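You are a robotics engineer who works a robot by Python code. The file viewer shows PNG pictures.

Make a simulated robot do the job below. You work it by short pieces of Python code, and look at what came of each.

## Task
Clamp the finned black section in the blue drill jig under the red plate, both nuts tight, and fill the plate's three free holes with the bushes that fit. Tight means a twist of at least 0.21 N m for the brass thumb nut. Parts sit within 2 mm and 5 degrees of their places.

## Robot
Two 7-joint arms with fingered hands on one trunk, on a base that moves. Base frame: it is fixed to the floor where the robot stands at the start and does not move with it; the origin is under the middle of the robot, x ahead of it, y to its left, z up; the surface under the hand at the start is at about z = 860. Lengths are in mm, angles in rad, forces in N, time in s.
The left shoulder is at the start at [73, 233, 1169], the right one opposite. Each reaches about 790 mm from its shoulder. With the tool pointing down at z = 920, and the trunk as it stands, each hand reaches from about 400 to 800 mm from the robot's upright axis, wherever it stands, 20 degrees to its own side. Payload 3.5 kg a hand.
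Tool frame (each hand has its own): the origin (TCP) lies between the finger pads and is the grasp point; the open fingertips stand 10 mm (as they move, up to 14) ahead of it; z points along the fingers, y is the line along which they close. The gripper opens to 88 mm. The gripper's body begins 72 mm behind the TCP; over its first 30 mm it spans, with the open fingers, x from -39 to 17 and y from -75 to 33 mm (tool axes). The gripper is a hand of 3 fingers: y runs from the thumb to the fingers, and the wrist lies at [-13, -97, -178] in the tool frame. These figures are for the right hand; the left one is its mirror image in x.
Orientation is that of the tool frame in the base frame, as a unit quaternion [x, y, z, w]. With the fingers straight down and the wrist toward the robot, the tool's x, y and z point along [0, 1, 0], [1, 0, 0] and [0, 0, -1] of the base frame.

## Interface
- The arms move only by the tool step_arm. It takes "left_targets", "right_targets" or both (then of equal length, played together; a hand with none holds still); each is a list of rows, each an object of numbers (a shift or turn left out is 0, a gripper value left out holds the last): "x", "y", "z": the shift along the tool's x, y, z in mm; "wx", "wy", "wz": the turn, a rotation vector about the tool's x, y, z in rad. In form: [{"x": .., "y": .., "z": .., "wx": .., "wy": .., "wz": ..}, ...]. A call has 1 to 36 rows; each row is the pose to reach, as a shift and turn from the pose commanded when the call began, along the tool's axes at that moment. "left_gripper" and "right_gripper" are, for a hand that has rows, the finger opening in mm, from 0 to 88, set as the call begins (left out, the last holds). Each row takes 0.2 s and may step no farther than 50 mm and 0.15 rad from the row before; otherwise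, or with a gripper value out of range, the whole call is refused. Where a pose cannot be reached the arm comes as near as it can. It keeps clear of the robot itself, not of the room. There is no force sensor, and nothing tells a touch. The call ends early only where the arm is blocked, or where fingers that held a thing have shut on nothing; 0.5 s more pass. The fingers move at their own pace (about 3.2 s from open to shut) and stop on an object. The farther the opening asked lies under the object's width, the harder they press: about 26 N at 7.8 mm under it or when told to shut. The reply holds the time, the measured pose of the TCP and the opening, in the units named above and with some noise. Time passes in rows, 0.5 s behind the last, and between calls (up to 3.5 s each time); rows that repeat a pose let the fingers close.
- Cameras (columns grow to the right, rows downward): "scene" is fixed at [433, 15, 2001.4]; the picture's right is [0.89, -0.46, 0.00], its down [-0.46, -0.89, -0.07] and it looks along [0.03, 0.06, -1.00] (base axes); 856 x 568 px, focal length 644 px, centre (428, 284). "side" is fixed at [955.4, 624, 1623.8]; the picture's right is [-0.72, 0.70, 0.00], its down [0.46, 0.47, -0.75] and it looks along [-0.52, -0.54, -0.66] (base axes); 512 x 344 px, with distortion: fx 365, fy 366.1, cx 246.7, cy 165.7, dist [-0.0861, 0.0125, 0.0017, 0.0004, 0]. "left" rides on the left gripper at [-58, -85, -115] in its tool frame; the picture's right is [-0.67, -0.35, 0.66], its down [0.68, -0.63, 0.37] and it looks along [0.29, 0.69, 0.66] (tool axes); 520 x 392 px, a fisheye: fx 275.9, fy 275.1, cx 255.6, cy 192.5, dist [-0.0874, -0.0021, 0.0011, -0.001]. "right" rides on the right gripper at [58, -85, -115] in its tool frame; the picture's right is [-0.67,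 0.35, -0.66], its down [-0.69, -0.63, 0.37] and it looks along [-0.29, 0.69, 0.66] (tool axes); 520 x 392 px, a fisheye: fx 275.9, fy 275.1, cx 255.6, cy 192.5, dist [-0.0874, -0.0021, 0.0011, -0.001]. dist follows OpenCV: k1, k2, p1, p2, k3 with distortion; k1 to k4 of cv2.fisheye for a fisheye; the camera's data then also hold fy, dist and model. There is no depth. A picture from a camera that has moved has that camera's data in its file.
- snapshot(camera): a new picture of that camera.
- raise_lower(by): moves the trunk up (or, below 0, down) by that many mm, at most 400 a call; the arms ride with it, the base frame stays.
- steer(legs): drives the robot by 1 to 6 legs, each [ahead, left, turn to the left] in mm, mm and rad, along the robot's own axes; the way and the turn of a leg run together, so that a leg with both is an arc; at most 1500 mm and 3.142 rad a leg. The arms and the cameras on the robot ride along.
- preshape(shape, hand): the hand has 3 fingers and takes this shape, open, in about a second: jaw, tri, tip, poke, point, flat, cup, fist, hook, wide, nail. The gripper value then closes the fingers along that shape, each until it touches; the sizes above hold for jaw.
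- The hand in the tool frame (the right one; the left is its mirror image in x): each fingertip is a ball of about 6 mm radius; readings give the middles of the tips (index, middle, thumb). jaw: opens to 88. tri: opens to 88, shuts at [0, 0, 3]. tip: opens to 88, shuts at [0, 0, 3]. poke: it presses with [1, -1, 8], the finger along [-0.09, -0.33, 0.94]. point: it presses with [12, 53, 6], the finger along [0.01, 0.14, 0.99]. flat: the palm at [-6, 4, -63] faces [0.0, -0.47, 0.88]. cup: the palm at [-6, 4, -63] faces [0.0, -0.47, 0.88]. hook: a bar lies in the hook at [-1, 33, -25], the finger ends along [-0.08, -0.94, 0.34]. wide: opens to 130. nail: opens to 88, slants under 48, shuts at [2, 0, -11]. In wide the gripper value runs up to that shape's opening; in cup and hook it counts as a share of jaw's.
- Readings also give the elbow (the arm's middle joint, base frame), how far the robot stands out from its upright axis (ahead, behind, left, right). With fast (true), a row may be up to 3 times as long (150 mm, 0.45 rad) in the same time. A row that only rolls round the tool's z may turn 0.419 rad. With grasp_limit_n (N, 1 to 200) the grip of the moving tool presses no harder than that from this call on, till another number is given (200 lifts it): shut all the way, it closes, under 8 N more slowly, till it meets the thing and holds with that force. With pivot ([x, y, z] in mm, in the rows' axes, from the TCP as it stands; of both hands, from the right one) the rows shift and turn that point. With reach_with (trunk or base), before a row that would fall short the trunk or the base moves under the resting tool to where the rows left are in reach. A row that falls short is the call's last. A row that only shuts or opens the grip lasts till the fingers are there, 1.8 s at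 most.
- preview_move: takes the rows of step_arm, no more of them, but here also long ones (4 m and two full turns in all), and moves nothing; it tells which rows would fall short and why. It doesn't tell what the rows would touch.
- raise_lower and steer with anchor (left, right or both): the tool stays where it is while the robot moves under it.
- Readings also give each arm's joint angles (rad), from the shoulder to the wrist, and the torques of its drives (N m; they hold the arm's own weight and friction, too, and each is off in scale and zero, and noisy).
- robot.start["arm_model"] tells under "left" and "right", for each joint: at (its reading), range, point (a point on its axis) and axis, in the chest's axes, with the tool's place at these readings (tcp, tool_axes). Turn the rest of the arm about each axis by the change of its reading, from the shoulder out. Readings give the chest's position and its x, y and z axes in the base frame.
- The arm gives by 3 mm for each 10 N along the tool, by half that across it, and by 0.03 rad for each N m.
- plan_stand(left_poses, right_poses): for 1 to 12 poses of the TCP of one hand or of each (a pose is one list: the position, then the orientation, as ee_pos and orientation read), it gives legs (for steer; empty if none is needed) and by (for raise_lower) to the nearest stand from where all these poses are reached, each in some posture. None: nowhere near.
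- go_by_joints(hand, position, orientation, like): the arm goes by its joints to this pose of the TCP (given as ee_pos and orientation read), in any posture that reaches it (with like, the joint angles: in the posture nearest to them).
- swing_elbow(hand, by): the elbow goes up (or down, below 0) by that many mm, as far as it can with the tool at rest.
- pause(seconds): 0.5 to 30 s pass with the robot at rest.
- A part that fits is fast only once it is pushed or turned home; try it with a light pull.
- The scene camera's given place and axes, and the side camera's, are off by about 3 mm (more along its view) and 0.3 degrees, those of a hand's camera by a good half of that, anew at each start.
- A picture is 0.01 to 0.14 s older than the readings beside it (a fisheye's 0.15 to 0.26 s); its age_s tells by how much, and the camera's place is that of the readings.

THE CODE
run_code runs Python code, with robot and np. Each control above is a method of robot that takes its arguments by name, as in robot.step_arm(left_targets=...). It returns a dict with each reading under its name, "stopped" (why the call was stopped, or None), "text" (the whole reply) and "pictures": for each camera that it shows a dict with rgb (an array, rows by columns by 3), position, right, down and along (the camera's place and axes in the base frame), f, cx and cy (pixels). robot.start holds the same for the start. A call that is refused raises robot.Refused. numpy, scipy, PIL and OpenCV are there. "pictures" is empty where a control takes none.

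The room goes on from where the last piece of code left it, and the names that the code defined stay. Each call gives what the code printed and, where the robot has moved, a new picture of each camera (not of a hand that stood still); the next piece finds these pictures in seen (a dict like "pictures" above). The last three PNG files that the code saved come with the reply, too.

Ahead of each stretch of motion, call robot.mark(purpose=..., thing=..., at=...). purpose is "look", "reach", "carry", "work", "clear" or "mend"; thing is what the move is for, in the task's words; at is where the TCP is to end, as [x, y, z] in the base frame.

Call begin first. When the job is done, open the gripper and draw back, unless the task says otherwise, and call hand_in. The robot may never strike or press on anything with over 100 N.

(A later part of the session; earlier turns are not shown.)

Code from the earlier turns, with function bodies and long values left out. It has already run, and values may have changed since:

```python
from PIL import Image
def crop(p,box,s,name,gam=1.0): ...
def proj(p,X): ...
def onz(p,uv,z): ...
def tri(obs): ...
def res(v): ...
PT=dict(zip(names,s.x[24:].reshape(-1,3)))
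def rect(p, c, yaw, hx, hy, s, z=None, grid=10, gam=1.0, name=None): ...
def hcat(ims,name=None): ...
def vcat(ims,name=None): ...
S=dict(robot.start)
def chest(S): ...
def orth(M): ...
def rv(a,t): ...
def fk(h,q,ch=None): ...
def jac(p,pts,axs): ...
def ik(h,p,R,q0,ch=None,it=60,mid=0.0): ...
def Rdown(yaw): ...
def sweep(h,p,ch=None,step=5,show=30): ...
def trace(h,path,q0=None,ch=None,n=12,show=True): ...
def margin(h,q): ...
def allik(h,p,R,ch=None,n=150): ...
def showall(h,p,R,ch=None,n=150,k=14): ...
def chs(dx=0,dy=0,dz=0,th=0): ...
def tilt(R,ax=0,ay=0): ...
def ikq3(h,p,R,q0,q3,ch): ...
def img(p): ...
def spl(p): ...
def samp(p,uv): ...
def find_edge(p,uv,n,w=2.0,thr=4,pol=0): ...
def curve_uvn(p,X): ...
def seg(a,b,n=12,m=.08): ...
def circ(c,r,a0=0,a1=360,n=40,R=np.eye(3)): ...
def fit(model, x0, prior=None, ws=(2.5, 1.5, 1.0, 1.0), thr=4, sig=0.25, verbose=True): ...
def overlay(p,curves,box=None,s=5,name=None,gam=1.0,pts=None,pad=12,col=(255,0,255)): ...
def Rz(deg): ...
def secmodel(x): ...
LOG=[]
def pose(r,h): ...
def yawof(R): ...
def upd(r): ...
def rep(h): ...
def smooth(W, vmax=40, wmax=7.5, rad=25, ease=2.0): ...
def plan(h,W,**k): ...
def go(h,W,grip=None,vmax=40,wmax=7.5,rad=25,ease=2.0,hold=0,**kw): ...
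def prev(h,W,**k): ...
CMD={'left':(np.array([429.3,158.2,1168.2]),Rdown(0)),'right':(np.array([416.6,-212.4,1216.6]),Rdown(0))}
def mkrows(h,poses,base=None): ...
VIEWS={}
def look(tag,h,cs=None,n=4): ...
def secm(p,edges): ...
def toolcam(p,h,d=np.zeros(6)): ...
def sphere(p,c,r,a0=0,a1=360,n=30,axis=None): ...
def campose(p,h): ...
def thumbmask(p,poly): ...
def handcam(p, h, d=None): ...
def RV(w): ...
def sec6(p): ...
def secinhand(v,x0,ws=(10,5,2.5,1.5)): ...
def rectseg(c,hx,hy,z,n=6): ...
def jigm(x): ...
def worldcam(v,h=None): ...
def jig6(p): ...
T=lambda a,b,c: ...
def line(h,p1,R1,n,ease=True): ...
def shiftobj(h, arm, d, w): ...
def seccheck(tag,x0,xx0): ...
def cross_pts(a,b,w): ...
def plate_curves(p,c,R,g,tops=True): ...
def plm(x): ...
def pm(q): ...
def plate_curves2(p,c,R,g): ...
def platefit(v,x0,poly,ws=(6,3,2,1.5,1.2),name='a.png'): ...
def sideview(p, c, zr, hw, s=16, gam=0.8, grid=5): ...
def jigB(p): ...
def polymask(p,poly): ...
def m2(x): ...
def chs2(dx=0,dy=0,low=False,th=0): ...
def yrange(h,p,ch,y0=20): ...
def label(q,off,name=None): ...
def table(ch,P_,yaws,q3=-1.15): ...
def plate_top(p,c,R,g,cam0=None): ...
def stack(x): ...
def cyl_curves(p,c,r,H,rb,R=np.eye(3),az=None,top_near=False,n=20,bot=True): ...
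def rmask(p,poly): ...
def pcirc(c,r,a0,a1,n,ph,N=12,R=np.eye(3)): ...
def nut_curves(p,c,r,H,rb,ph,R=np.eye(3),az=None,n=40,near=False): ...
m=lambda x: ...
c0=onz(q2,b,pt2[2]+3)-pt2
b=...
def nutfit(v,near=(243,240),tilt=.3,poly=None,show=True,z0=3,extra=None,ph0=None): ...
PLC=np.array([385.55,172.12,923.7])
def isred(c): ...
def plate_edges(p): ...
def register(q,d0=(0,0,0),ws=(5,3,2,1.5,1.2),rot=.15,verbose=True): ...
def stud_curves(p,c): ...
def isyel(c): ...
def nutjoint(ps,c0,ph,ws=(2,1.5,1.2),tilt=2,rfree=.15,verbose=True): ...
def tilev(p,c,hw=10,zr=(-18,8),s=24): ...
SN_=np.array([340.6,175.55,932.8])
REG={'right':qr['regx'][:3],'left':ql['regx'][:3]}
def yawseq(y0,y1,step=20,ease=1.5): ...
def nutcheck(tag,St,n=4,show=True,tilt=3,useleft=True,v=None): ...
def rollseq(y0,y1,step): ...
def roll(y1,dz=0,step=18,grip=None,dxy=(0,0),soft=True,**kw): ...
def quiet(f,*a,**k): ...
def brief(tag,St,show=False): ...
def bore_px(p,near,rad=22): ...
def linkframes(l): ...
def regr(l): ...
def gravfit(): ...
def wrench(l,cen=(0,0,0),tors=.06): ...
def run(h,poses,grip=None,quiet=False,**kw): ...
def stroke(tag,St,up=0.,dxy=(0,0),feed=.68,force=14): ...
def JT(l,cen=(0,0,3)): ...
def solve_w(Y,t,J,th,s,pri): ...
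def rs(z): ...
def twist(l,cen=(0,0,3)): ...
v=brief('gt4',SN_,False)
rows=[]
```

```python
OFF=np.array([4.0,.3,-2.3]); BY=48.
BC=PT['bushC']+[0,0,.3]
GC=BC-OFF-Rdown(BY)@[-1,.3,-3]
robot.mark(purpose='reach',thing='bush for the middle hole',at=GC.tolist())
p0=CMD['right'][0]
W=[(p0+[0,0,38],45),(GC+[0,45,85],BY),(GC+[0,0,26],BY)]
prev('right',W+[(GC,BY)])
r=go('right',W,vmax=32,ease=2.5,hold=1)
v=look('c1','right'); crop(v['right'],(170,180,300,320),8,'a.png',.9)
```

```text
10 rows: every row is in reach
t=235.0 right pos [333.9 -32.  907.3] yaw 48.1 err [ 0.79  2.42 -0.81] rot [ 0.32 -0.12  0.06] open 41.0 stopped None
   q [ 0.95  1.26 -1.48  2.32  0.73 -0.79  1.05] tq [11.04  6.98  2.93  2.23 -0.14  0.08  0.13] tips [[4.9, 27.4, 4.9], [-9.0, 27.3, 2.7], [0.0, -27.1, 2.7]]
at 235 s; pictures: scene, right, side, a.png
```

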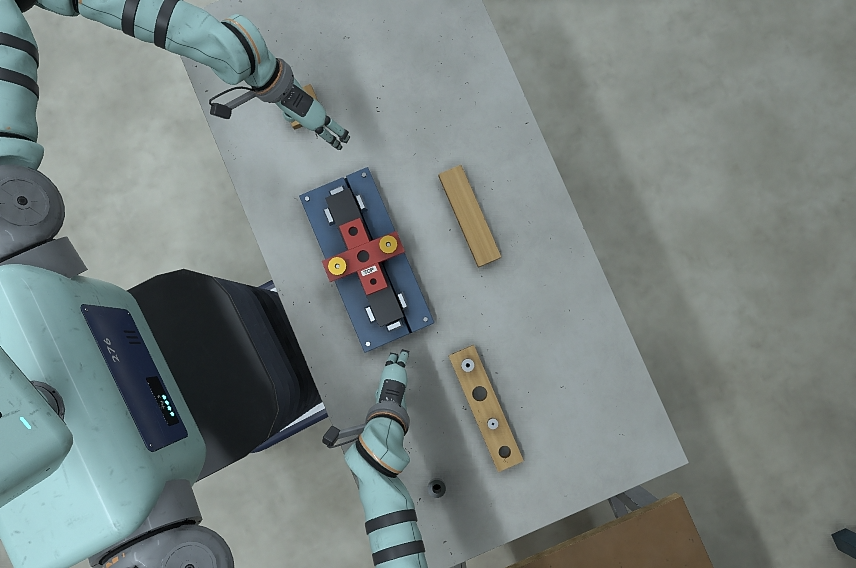

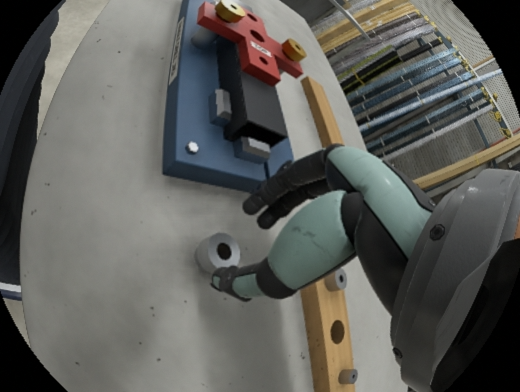

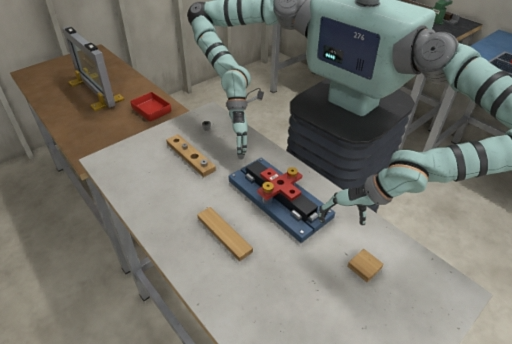

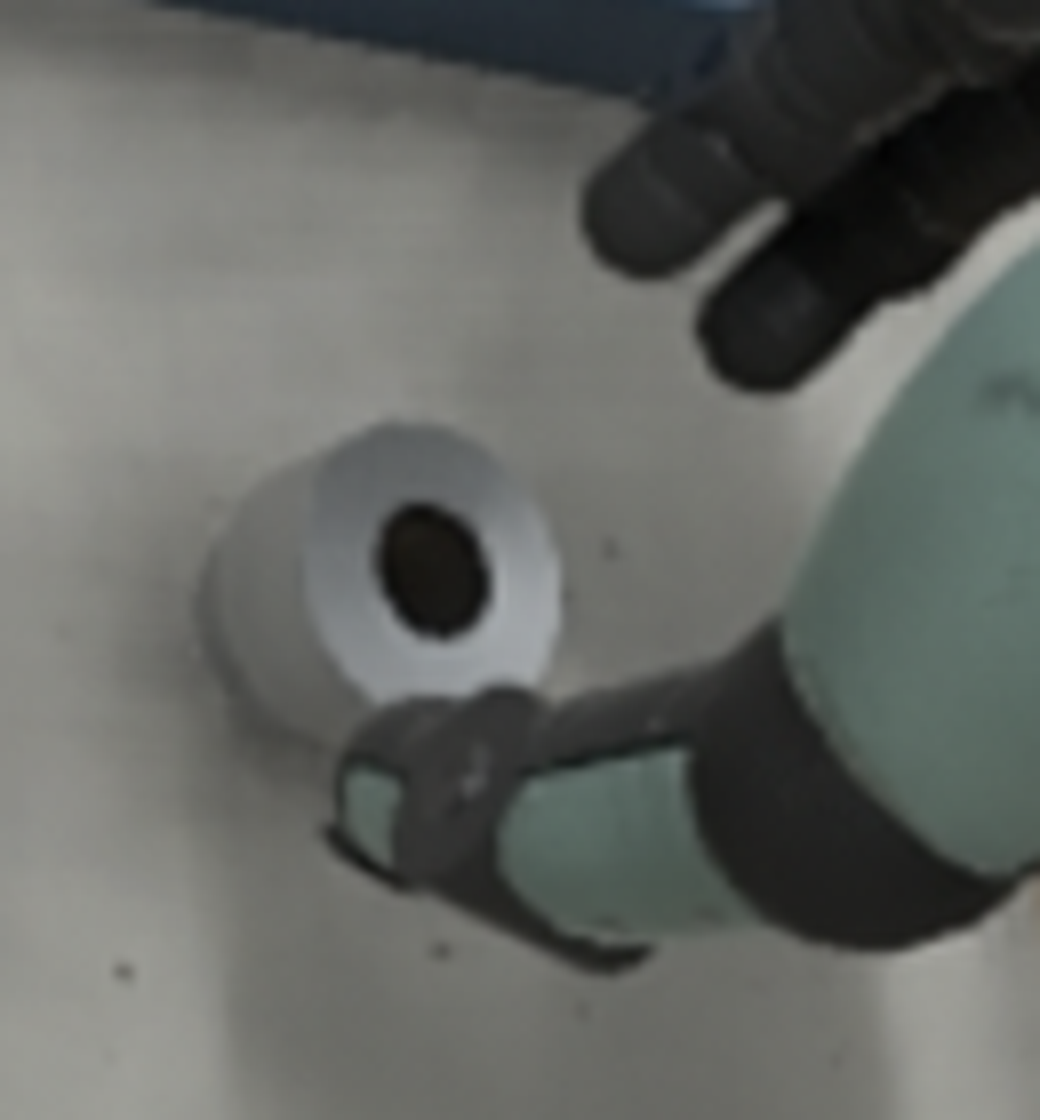

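```python
import inspect
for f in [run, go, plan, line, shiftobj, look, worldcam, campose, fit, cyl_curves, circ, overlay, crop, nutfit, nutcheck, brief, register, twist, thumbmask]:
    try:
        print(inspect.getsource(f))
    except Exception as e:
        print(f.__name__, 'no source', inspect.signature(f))
print(CMD['right'], S.keys())
```

```text
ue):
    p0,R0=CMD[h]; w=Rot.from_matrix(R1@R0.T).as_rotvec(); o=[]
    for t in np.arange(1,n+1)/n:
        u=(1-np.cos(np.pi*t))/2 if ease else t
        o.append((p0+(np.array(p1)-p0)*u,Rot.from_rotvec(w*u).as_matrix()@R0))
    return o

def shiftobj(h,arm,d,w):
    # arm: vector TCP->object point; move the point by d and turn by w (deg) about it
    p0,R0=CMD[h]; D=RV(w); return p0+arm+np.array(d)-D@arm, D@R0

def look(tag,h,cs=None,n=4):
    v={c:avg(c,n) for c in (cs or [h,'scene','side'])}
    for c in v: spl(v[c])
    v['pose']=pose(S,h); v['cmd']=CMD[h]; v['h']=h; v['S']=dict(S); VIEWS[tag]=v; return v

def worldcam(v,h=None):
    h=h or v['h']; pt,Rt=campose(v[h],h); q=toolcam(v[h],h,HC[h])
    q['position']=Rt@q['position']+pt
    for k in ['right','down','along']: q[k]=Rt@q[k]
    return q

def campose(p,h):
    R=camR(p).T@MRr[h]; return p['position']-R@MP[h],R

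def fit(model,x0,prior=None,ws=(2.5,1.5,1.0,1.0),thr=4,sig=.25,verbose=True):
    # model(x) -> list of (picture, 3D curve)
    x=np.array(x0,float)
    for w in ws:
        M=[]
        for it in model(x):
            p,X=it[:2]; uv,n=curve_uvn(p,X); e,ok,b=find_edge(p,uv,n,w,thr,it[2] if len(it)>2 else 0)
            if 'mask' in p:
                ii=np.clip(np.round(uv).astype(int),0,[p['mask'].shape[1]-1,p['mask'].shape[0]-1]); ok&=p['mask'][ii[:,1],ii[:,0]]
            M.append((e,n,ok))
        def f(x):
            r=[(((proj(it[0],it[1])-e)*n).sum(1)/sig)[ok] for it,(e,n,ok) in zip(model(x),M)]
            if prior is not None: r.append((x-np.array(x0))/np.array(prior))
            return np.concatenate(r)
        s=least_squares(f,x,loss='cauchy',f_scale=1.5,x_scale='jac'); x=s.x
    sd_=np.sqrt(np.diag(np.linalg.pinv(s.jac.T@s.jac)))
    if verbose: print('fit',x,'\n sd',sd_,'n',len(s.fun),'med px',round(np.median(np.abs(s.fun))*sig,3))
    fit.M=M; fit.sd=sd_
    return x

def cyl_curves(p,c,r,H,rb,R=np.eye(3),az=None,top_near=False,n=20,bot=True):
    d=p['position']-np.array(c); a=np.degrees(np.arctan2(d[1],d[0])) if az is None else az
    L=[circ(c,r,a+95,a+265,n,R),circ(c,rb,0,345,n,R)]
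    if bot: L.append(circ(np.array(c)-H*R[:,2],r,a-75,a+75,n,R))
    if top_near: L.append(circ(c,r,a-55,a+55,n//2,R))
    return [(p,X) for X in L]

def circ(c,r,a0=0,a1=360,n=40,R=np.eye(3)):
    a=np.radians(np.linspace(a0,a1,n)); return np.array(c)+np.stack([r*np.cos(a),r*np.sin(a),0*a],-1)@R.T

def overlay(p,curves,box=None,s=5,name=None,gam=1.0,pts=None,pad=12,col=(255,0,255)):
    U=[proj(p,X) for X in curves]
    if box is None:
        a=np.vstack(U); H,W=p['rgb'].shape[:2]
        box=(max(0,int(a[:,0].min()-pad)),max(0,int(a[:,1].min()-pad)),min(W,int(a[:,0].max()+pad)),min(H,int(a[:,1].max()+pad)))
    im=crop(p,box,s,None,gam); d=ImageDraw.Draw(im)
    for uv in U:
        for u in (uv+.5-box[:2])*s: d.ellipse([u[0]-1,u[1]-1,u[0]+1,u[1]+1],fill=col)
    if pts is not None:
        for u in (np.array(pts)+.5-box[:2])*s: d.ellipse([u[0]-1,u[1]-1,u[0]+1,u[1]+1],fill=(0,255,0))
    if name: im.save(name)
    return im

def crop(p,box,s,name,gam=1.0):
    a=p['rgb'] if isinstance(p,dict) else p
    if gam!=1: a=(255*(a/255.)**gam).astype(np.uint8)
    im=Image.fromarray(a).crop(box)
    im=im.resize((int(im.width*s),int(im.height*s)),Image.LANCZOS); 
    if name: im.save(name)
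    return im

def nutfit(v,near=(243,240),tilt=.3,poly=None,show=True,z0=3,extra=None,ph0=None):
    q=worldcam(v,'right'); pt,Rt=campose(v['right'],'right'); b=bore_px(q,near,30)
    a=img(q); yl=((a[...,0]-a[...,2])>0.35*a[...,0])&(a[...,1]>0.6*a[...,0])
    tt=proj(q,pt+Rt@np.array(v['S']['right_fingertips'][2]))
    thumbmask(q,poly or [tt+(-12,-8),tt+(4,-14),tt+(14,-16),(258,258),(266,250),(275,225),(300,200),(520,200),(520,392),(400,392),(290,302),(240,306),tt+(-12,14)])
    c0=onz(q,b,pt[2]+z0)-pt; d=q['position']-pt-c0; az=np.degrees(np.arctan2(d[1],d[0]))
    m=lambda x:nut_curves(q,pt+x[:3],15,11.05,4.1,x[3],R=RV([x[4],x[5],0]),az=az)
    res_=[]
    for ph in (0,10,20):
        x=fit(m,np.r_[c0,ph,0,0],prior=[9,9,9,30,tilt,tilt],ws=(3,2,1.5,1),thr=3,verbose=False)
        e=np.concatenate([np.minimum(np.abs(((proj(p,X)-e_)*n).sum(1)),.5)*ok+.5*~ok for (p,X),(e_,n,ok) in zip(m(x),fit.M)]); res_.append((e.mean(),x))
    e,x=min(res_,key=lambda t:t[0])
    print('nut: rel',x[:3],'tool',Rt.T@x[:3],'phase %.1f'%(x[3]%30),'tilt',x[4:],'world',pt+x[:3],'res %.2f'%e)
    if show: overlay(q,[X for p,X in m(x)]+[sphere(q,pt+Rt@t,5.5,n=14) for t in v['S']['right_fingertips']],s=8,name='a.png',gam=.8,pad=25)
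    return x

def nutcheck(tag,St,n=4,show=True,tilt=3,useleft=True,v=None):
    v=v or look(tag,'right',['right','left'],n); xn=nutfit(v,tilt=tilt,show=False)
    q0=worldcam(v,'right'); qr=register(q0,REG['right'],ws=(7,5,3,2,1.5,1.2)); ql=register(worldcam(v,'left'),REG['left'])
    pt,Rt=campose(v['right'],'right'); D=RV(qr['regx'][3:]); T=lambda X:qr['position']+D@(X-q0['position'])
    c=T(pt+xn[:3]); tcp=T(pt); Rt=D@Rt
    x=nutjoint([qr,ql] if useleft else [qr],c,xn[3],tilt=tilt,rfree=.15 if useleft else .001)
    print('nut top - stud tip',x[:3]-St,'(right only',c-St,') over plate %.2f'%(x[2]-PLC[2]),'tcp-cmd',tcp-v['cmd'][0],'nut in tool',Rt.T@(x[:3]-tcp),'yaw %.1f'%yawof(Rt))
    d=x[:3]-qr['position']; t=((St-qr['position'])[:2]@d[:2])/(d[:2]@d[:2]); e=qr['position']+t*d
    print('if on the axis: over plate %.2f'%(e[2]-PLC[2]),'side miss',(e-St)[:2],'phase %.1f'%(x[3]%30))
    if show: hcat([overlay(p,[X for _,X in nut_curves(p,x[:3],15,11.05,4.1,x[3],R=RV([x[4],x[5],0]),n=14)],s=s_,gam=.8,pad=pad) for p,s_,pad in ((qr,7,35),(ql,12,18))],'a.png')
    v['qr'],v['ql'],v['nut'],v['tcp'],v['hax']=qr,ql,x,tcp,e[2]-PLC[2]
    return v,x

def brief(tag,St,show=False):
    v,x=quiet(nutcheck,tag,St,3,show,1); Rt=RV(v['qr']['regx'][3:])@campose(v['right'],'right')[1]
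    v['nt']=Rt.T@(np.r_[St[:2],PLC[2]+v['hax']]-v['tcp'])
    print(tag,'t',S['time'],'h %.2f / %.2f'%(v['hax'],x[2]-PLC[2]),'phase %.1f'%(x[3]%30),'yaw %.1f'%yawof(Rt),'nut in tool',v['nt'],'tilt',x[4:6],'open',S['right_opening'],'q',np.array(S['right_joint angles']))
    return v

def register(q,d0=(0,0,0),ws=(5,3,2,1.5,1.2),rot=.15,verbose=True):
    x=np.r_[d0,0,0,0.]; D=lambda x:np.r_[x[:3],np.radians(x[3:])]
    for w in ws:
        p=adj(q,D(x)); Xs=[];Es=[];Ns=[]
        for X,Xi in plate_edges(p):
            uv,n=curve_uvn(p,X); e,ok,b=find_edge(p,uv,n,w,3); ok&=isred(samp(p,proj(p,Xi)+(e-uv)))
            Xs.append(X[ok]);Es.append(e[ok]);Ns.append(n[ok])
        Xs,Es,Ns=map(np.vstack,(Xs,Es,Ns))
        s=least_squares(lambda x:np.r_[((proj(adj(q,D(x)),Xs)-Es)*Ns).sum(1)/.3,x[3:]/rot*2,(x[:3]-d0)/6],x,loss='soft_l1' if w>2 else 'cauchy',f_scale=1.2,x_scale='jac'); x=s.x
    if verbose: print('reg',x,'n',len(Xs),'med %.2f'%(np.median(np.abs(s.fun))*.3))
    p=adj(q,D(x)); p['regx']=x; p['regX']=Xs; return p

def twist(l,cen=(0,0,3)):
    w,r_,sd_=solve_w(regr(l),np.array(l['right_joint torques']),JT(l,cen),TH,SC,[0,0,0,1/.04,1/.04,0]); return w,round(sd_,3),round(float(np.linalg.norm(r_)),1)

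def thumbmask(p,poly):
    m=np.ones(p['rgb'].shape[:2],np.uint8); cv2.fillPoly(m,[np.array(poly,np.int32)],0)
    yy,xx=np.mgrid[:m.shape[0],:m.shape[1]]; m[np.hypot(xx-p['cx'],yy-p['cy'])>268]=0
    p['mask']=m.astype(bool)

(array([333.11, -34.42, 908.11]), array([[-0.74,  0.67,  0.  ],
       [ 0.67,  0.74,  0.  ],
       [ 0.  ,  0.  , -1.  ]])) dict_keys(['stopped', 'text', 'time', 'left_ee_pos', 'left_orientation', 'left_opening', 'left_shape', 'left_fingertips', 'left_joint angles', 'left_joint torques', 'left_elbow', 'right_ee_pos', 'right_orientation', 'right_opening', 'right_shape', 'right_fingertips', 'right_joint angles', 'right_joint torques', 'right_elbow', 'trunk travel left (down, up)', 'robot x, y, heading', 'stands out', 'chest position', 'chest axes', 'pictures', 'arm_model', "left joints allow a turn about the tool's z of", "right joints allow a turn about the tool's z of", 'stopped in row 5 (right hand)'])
at 235 s; pictures: none, as the robot has not moved
```

```python
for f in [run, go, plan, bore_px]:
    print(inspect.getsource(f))
v=VIEWS['c1']; q=worldcam(v,'right'); pt,Rt=campose(v['right'],'right')
b=bore_px(q,(223.7,250.8),30); print(b)
c0=onz(q,b,pt[2]-24)-pt; print(c0, Rt.T@c0)
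crop(q,(170,200,310,320),7,'a.png',.8)
Image.fromarray(q['rgb']).resize((1040,784)).save('b.png')
```

```text
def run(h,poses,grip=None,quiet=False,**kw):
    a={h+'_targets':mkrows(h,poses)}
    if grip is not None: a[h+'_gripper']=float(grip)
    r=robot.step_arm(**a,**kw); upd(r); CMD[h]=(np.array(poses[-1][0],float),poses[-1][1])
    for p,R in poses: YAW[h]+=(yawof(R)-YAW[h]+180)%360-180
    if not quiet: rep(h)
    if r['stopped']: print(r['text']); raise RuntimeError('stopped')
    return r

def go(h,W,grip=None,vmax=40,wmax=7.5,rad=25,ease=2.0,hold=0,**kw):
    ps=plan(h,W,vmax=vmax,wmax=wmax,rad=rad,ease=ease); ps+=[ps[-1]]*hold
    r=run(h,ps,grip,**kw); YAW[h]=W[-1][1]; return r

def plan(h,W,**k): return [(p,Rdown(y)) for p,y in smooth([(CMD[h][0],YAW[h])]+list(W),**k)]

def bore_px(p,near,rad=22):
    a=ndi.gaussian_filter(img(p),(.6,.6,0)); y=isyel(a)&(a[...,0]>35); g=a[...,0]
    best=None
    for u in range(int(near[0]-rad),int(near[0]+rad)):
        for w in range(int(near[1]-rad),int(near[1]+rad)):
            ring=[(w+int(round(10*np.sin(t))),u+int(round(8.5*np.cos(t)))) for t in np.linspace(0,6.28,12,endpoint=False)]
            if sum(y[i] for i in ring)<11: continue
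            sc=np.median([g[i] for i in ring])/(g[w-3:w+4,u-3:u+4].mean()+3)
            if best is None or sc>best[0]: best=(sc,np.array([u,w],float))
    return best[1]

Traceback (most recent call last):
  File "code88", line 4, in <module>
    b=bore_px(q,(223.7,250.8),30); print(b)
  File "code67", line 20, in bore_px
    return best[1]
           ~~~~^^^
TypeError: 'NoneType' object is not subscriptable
at 235 s; pictures: none, as the robot has not moved
```

```python
b=np.array((223.7,250.8))
c0=onz(q,b,pt[2]-24)-pt; print(c0, Rt.T@c0)
crop(q,(170,200,310,320),7,'a.png',.8)
Image.fromarray(q['rgb']).resize((1040,784)).save('b.png')
```

```text
[  1.37  -0.97 -24.  ] [-1.61  0.14 24.  ]
at 235 s; pictures: a.png, b.png
```

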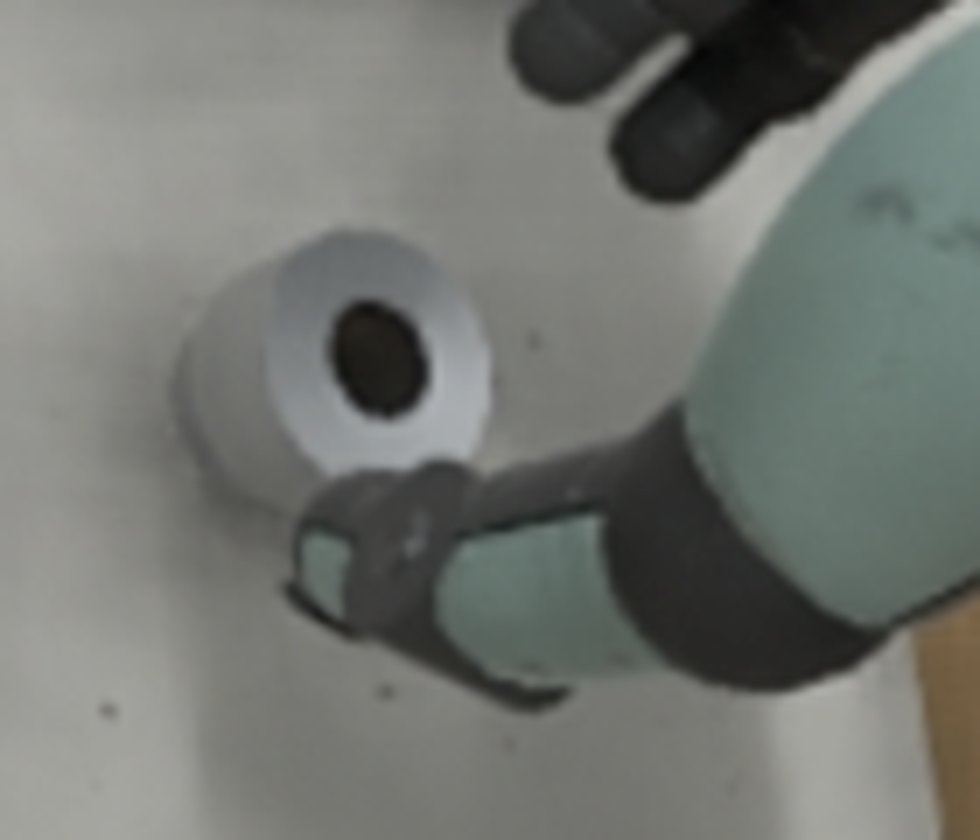

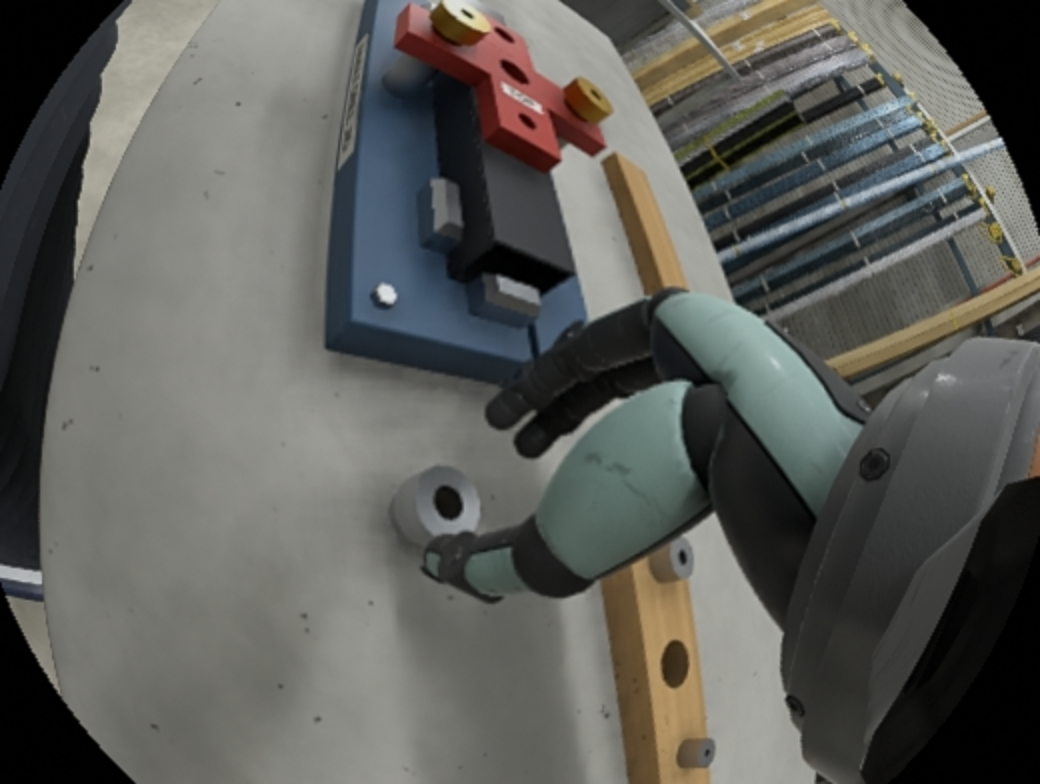

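```python
print(REG)
qr=register(q,REG['right'],ws=(7,5,3,2,1.5,1.2))
D=RV(qr['regx'][3:]); T=lambda X:qr['position']+D@(X-q['position'])
tcp=T(pt); print('tcp',tcp,'tcp-cmd',tcp-CMD['right'][0])
tt=proj(q,pt+Rt@np.array(v['S']['right_fingertips'][2])); print(tt, v['S']['right_fingertips'])
poly=[(208,270),(218,264),(240,262),(262,256),(275,225),(300,200),(520,200),(520,392),(208,392)]
thumbmask(q,poly); thumbmask(qr,poly)
for cam,z in ((qr,882.8),):
    m=lambda x:cyl_curves(cam,np.r_[x[:2],z],x[2],x[4],x[3],top_near=True,bot=False)
    x=fit(m,np.r_[onz(cam,b,z)[:2],13,5.5,14],prior=[9,9,2,2,.1],thr=2.5)
    print('rel tool',(D@Rt).T@(np.r_[x[:2],z]-tcp),'world',x[:2],PT['bushC'])
overlay(cam,[X for _,X in m(x)]+[circ(np.r_[x[:2],z-14],13),circ(np.r_[x[:2],z-25],10)],s=10,name='a.png',gam=.8)
m=lambda x:cyl_curves(q,pt+x[:3],13,14,x[3],top_near=True,bot=False)
x=fit(m,np.r_[c0,5.5],prior=[9,9,9,2],thr=2.5); print(Rt.T@x[:3])
```

```text
{'right': array([ 4.,  1., -3.]), 'left': array([ 2.02, -2.94, -0.2 ])}
reg [ 2.02 -2.69 -1.03 -0.2   0.02  0.04] n 229 med 0.15
tcp [336.01 -35.22 907.28] tcp-cmd [ 2.91 -0.8  -0.83]
[223.69 278.19] [[4.9, 27.4, 4.9], [-9.0, 27.3, 2.7], [0.0, -27.1, 2.7]]
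fit [337.83 -36.33  13.     5.76  14.  ] 
 sd [0.05 0.05 0.06 0.05 0.1 ] n 47 med px 0.087
rel tool [-1.99  0.39 24.49] world [337.83 -36.33] [338.05 -34.57 882.51]
fit [  1.72  -1.05 -24.36   5.76] 
 sd [0.48 0.13 0.62 0.06] n 46 med px 0.091
[-1.93  0.31 24.36]
at 235 s; pictures: a.png
```

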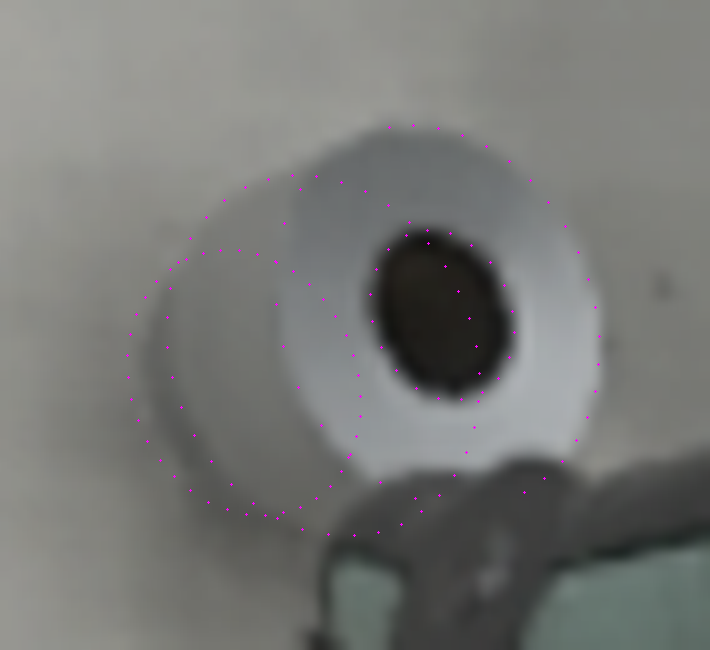

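```python
p=CMD['right'][0]+np.array([0,0,-26.3])+Rdown(48)@np.array([-0.4,0,0])
robot.mark(purpose='reach',thing='bush for the middle hole',at=[float(a) for a in p])
go('right',[(p,48)],vmax=14,hold=0)
run('right',[CMD['right']],grip=0,grasp_limit_n=9)
print(S['right_opening'],S['right_fingertips'])
v=look('c2','right',['right'])
q=worldcam(v,'right'); crop(q,(180,190,320,310),7,'a.png',.8)
```

```text
t=236.2 right pos [334.3 -32.9 883. ] yaw 48.1 err [0.9  1.79 1.19] rot [ 0.43 -0.16  0.06] open 41.0 stopped None
   q [ 0.88  1.22 -1.48  2.26  0.66 -0.76  1.04] tq [11.94  7.31  2.83  2.22 -0.08  0.14  0.11] tips [[4.9, 27.4, 4.9], [-9.0, 27.3, 2.7], [0.0, -27.1, 2.7]]
t=237.9 right pos [334.6 -32.5 882.7] yaw 48.1 err [1.2  2.19 0.89] rot [ 0.43 -0.16  0.06] open 17.6 stopped None
   q [ 0.88  1.22 -1.48  2.26  0.66 -0.76  1.04] tq [11.32  7.33  3.    2.96 -0.19  0.23  0.1 ] tips [[5.3, 11.9, 2.9], [-9.5, 13.3, 3.7], [-0.1, -16.9, 2.3]]
17.6 [[5.3, 11.9, 2.9], [-9.5, 13.3, 3.7], [-0.1, -16.9, 2.3]]
at 238 s; pictures: scene, right, side, a.png
```

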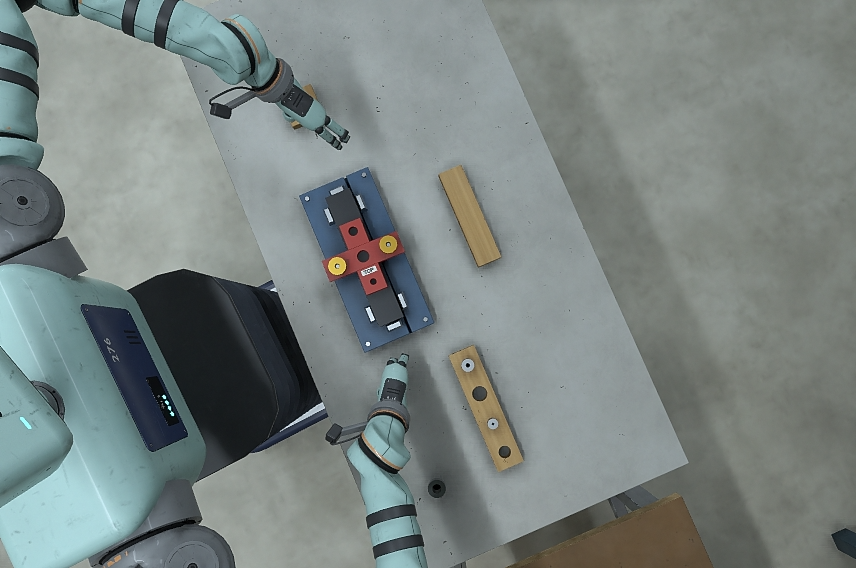

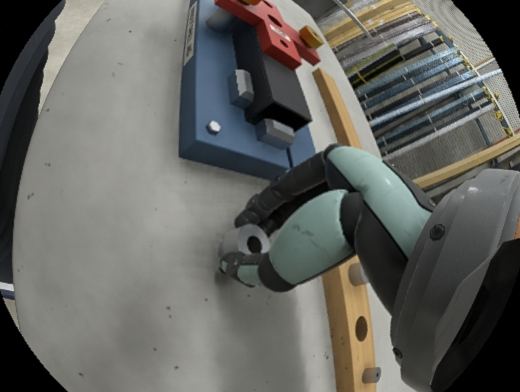

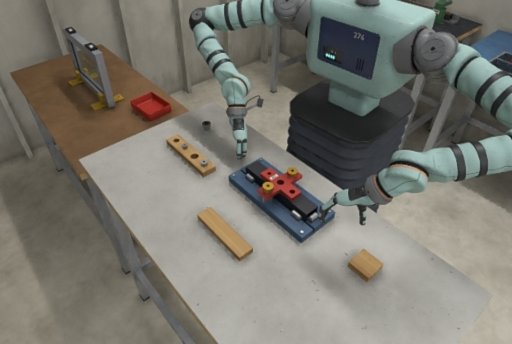

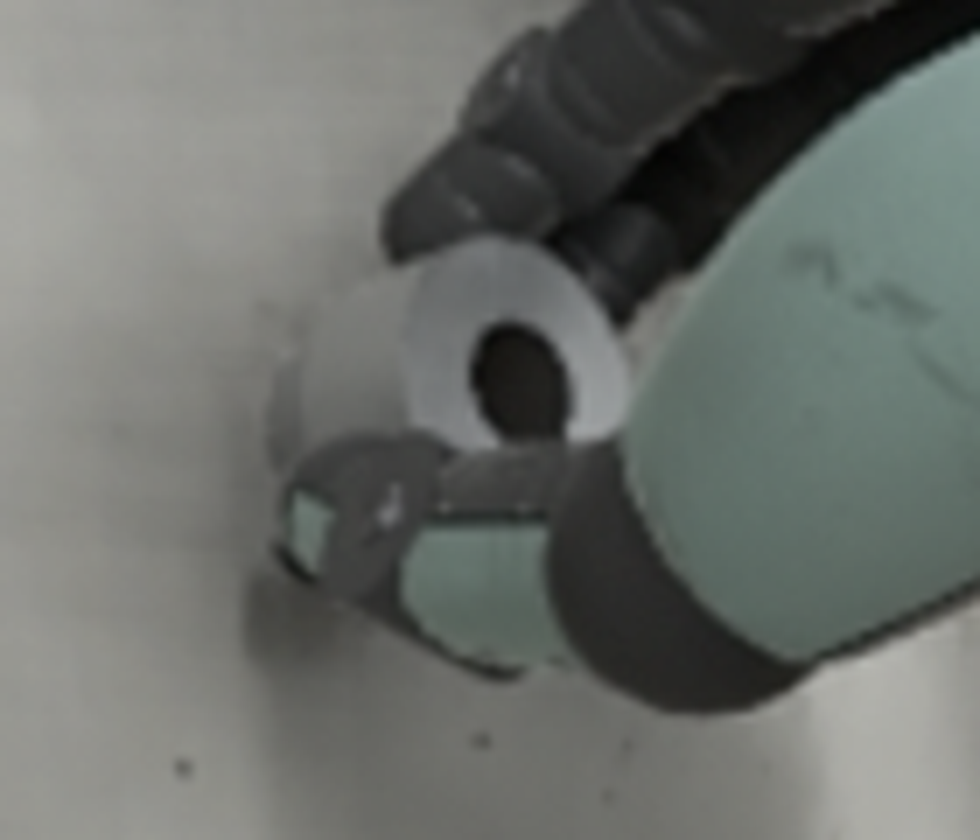

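```python
def bushcurves(p,c,r,rb,H,R,az,n=20,bot=True):
    L=[circ(c,r,az-200,az+160,2*n,R),circ(c,rb,0,345,n,R)]
    if bot: L.append(circ(np.array(c)-H*R[:,2],r,az-80,az+80,n,R))
    return [(p,X) for X in L]
pt,Rt=campose(v['right'],'right')
thumbmask(q,[(218,262),(226,250),(240,249),(246,252),(268,250),(268,240),(300,200),(520,200),(520,392),(208,392)])
c0=onz(q,(254,244.5),pt[2]+1)-pt; d=q['position']-pt-c0; az=np.degrees(np.arctan2(d[1],d[0]))
m=lambda x:bushcurves(q,pt+x[:3],13,5.76,14,RV([x[3],x[4],0]),az,bot=False)
x=fit(m,np.r_[c0,0,0],prior=[9,9,9,8,8],thr=2.5); print(Rt.T@x[:3])
R_=RV([x[3],x[4],0]); c=pt+x[:3]
overlay(q,[X for _,X in m(x)]+[circ(c-14*R_[:,2],13,R=R_),circ(c-25*R_[:,2],10,R=R_)]+[sphere(q,pt+Rt@t,5.5,n=14) for t in v['S']['right_fingertips']],s=10,name='a.png',gam=.8)
print([ (l['time'],l['right_opening']) for l in LOG[-40:]])
```

```text
fit [ 2.66 -3.48  4.05  0.42  1.41] 
 sd [1.36 0.41 1.45 0.81 0.8 ] n 37 med px 0.098
[-4.31 -0.79 -4.05]
[(161.8, 35.5), (164.4, 36.1), (165.9, 19.7), (168.5, 19.4), (169.9, 34.7), (172.8, 35.0), (174.3, 20.4), (176.9, 19.6), (178.2, 34.7), (180.9, 35.0), (182.5, 22.4), (185.1, 20.7), (186.5, 36.3), (189.4, 37.3), (190.6, 21.8), (193.4, 20.0), (194.8, 36.0), (197.7, 36.5), (199.2, 23.1), (201.8, 23.0), (203.1, 36.8), (205.7, 37.7), (207.4, 22.9), (210.0, 19.8), (211.4, 35.2), (214.2, 35.2), (215.7, 18.8), (218.2, 18.6), (219.6, 18.6), (220.9, 18.8), (222.1, 36.8), (224.2, 37.3), (225.7, 19.9), (227.6, 18.2), (228.9, 17.6), (230.3, 17.6), (231.9, 40.9), (235.0, 41.0), (236.2, 41.0), (237.9, 17.6)]
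at 238 s; pictures: a.png
```

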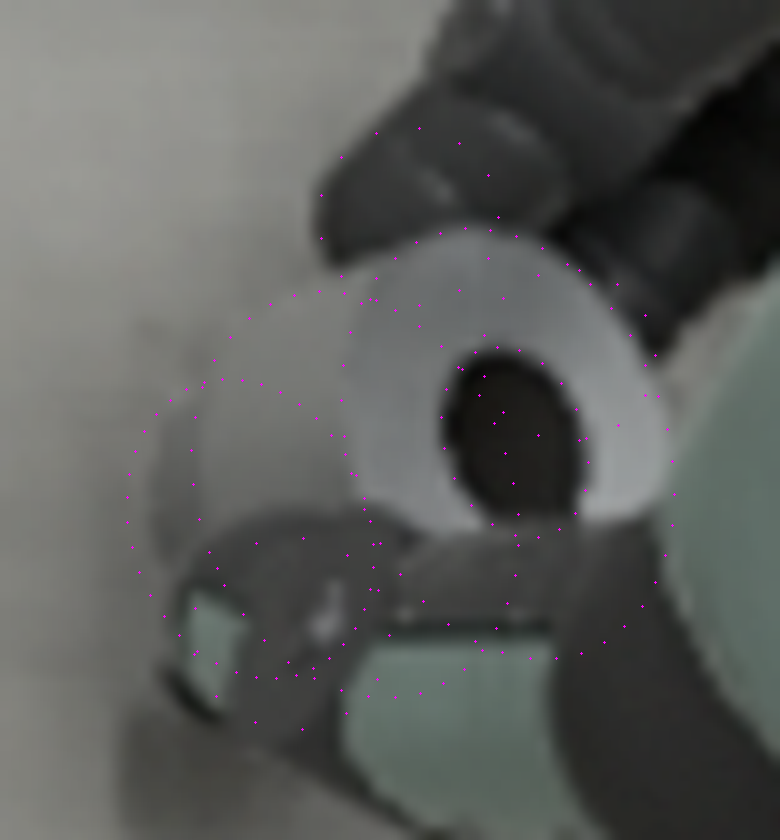

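```python
HCm=PLC.copy()
tg=np.r_[HCm[:2]-np.array([2.3,-3.3]),PLC[2]+27]-OFF
p0=CMD['right'][0]
W=[(p0+[0,0,45],48),(np.r_[p0[0]+15,p0[1]+45,968],48),(np.r_[tg[0],tg[1]-8,970],48),(tg,48)]
print(tg); print(prev('right',W))
robot.mark(purpose='carry',thing='bush for the middle hole',at=[float(a) for a in tg])
go('right',W,vmax=30,rad=25,hold=1)
v=look('c3','right',['right','left'])
qr=register(worldcam(v,'right'),REG['right'],ws=(7,5,3,2,1.5,1.2)); ql=register(worldcam(v,'left'),REG['left'])
hcat([overlay(p,[circ(HCm,10.35),circ(HCm+[0,0,30],13)],s=s_,gam=.8,pad=pad) for p,s_,pad in ((qr,7,30),(ql,12,15))],'a.png')
```

```text
[379.25 175.12 953.  ]
9 rows: every row is in reach
None
t=241.4 right pos [379.1 177.6 953.6] yaw 48.1 err [-0.15  2.48  0.6 ] rot [ 0.32 -0.12  0.06] open 15.9 stopped None
   q [ 1.28  0.58 -1.44  2.    1.03 -1.23  1.38] tq [16.75  4.18  4.26  1.95 -0.28  0.14  0.08] tips [[5.9, 11.4, 4.0], [-9.1, 14.9, 4.2], [0.4, -15.6, 2.8]]
reg [ 1.97  0.3  -3.9  -0.08 -0.01  0.26] n 201 med 0.16
reg [ 2.11 -1.41 -1.35  0.41  0.22  0.47] n 209 med 0.25
at 241 s; pictures: scene, right, side, a.png
```

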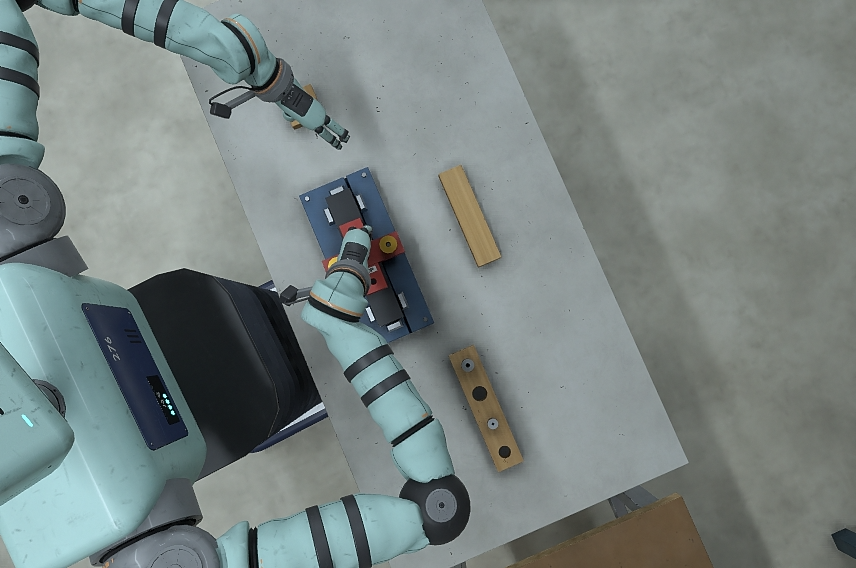

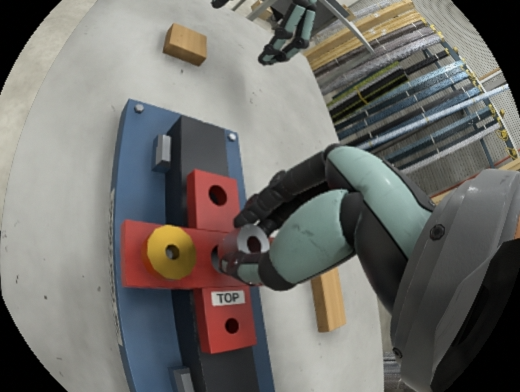

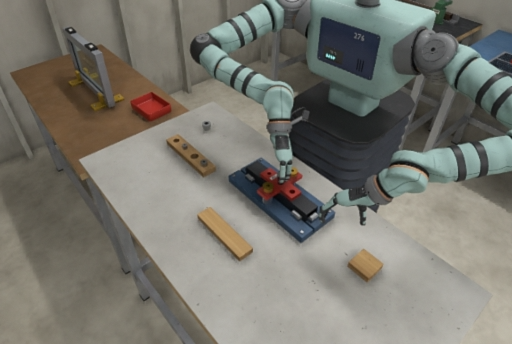

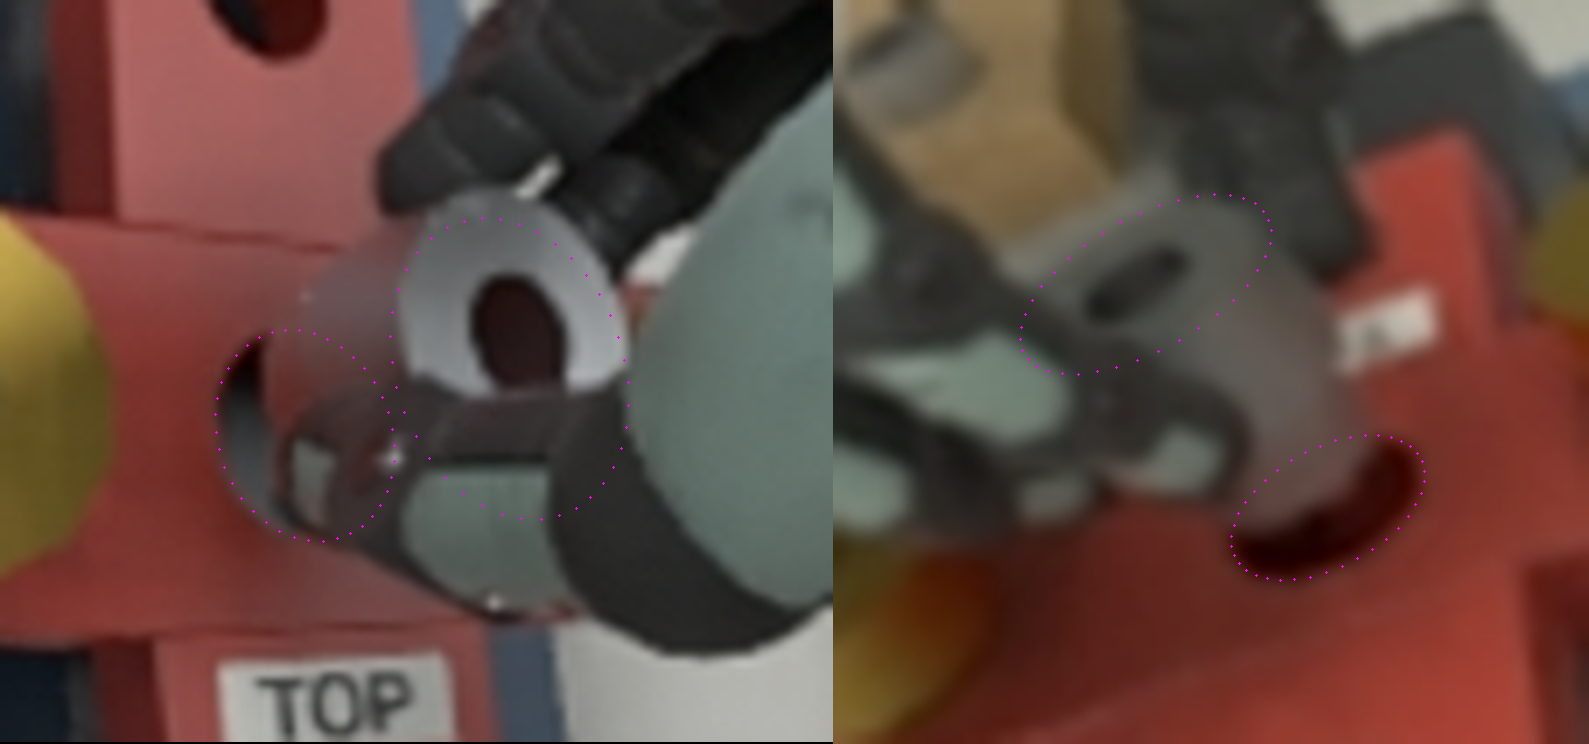

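```python
v=look('c3','right',['right','left'],12)
q0=worldcam(v,'right'); qr=register(q0,REG['right'],ws=(7,5,3,2,1.5,1.2)); ql=register(worldcam(v,'left'),REG['left'])
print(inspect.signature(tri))
print(proj(ql,HCm+[0,0,30]),proj(qr,HCm+[0,0,30]))
def stretch(p,box,s,lo=1,hi=99):
    a=img(p)[box[1]:box[3],box[0]:box[2]].astype(float); l,h=np.percentile(a,[lo,hi]); a=np.clip((a-l)/(h-l),0,1)*255
    return Image.fromarray(a.astype(np.uint8)).resize((int(a.shape[1]*s),int(a.shape[0]*s)),Image.BICUBIC)
u=proj(ql,HCm+[0,0,17]).astype(int); boxl=(u[0]-25,u[1]-25,u[0]+25,u[1]+25); print(boxl)
hcat([stretch(ql,boxl,16,1,95),stretch(qr,(205,215,285,295),10,1,95)],'a.png')
```

```text
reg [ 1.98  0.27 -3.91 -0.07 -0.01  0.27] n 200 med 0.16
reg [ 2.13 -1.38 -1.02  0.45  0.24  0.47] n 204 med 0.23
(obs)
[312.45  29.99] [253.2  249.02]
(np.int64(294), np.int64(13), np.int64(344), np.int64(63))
at 241 s; pictures: a.png
```

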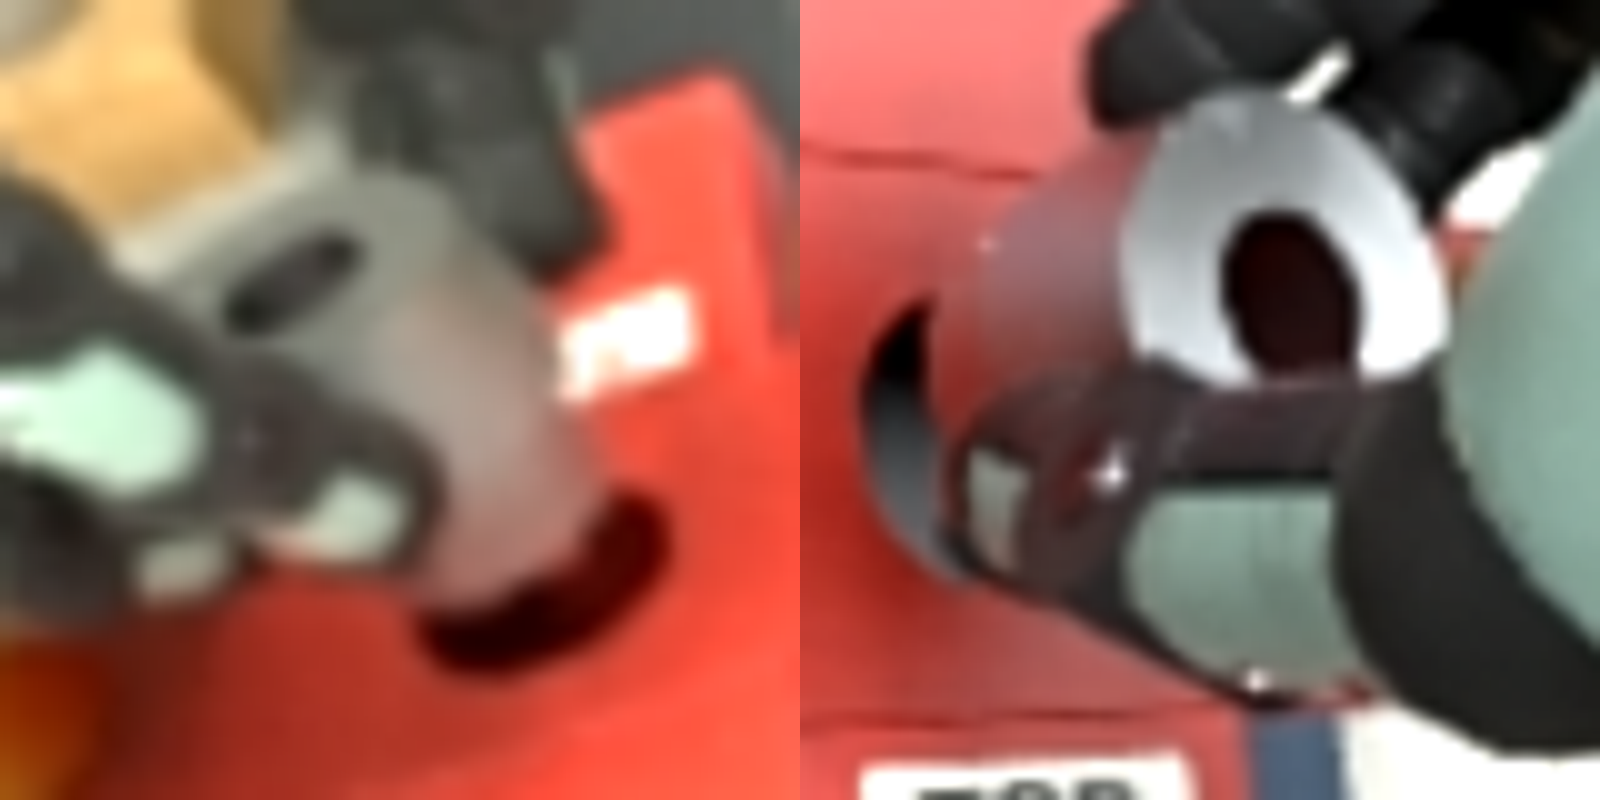

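```python
ul=np.array([294+291/16-.5,13+287/16-.5]); ur=np.array([205+491/10-.5,215+302/10-.5])
r_=tri([(ql,ul),(qr,ur)]); print(r_)
c0=r_[0] if isinstance(r_,tuple) else r_
print(c0-HCm)
thumbmask(qr,[(219,258),(226,251),(240,248),(246,252),(268,250),(268,236),(300,200),(520,200),(520,392),(219,392)])
thumbmask(ql,[(280,10),(301,27),(308,35),(318,36),(322,42),(321,48),(300,60),(280,60)])
azf=lambda p,c:np.degrees(np.arctan2(*(p['position']-c)[1::-1]))
azr,azl=azf(qr,c0),azf(ql,c0)
def m(x):
    R=RV([x[3],x[4],0]); c=x[:3]; b=c-x[6]*R[:,2]
    return bushcurves(qr,c,13,5.76,14,R,azr,bot=False)+[(ql,circ(c,5.76,0,345,16,R)),(ql,circ(b,x[5],azl-60,azl+60,12,R)),(qr,circ(b,x[5],azr-30,azr+15,8,R))]
x=fit(m,np.r_[c0,0,0,9,25],prior=[9,9,9,8,8,1,1],thr=2); print('top-hole',x[:3]-HCm)
R_=RV([x[3],x[4],0]); c=x[:3]; print('bottom-hole',c-x[6]*R_[:,2]-HCm)
# hole check
for p in (qr,ql):
    a_=azf(p,HCm); xh=fit(lambda y:[(p,circ(np.r_[y[:2],HCm[2]],10.35,a_-(50 if p is qr else 100),a_+(50 if p is qr else 100),20))],HCm[:2],prior=[1,1],verbose=False); print(xh-HCm[:2])
hcat([overlay(p,[X for p2,X in m(x) if p2 is p]+[circ(c,13,R=R_),circ(c-14*R_[:,2],13,R=R_),circ(HCm,10.35)],s=s_,gam=.8,pad=pad) for p,s_,pad in ((qr,9,10),(ql,16,6))],'a.png')
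```

```text
(array([385.78, 174.49, 954.73]), [array([0.2, 0. ]), array([ 0.3, -0. ])])
[ 0.23  2.37 31.03]
fit [385.53 174.29 954.95   1.75   2.25   9.09  23.55] 
 sd [0.12 0.07 0.1  0.68 0.41 0.37 0.36] n 74 med px 0.142
top-hole [-0.02  2.17 31.25]
bottom-hole [-0.95  2.89  7.73]
[-0.03 -0.31]
[ 0.35 -0.4 ]
at 241 s; pictures: a.png
```

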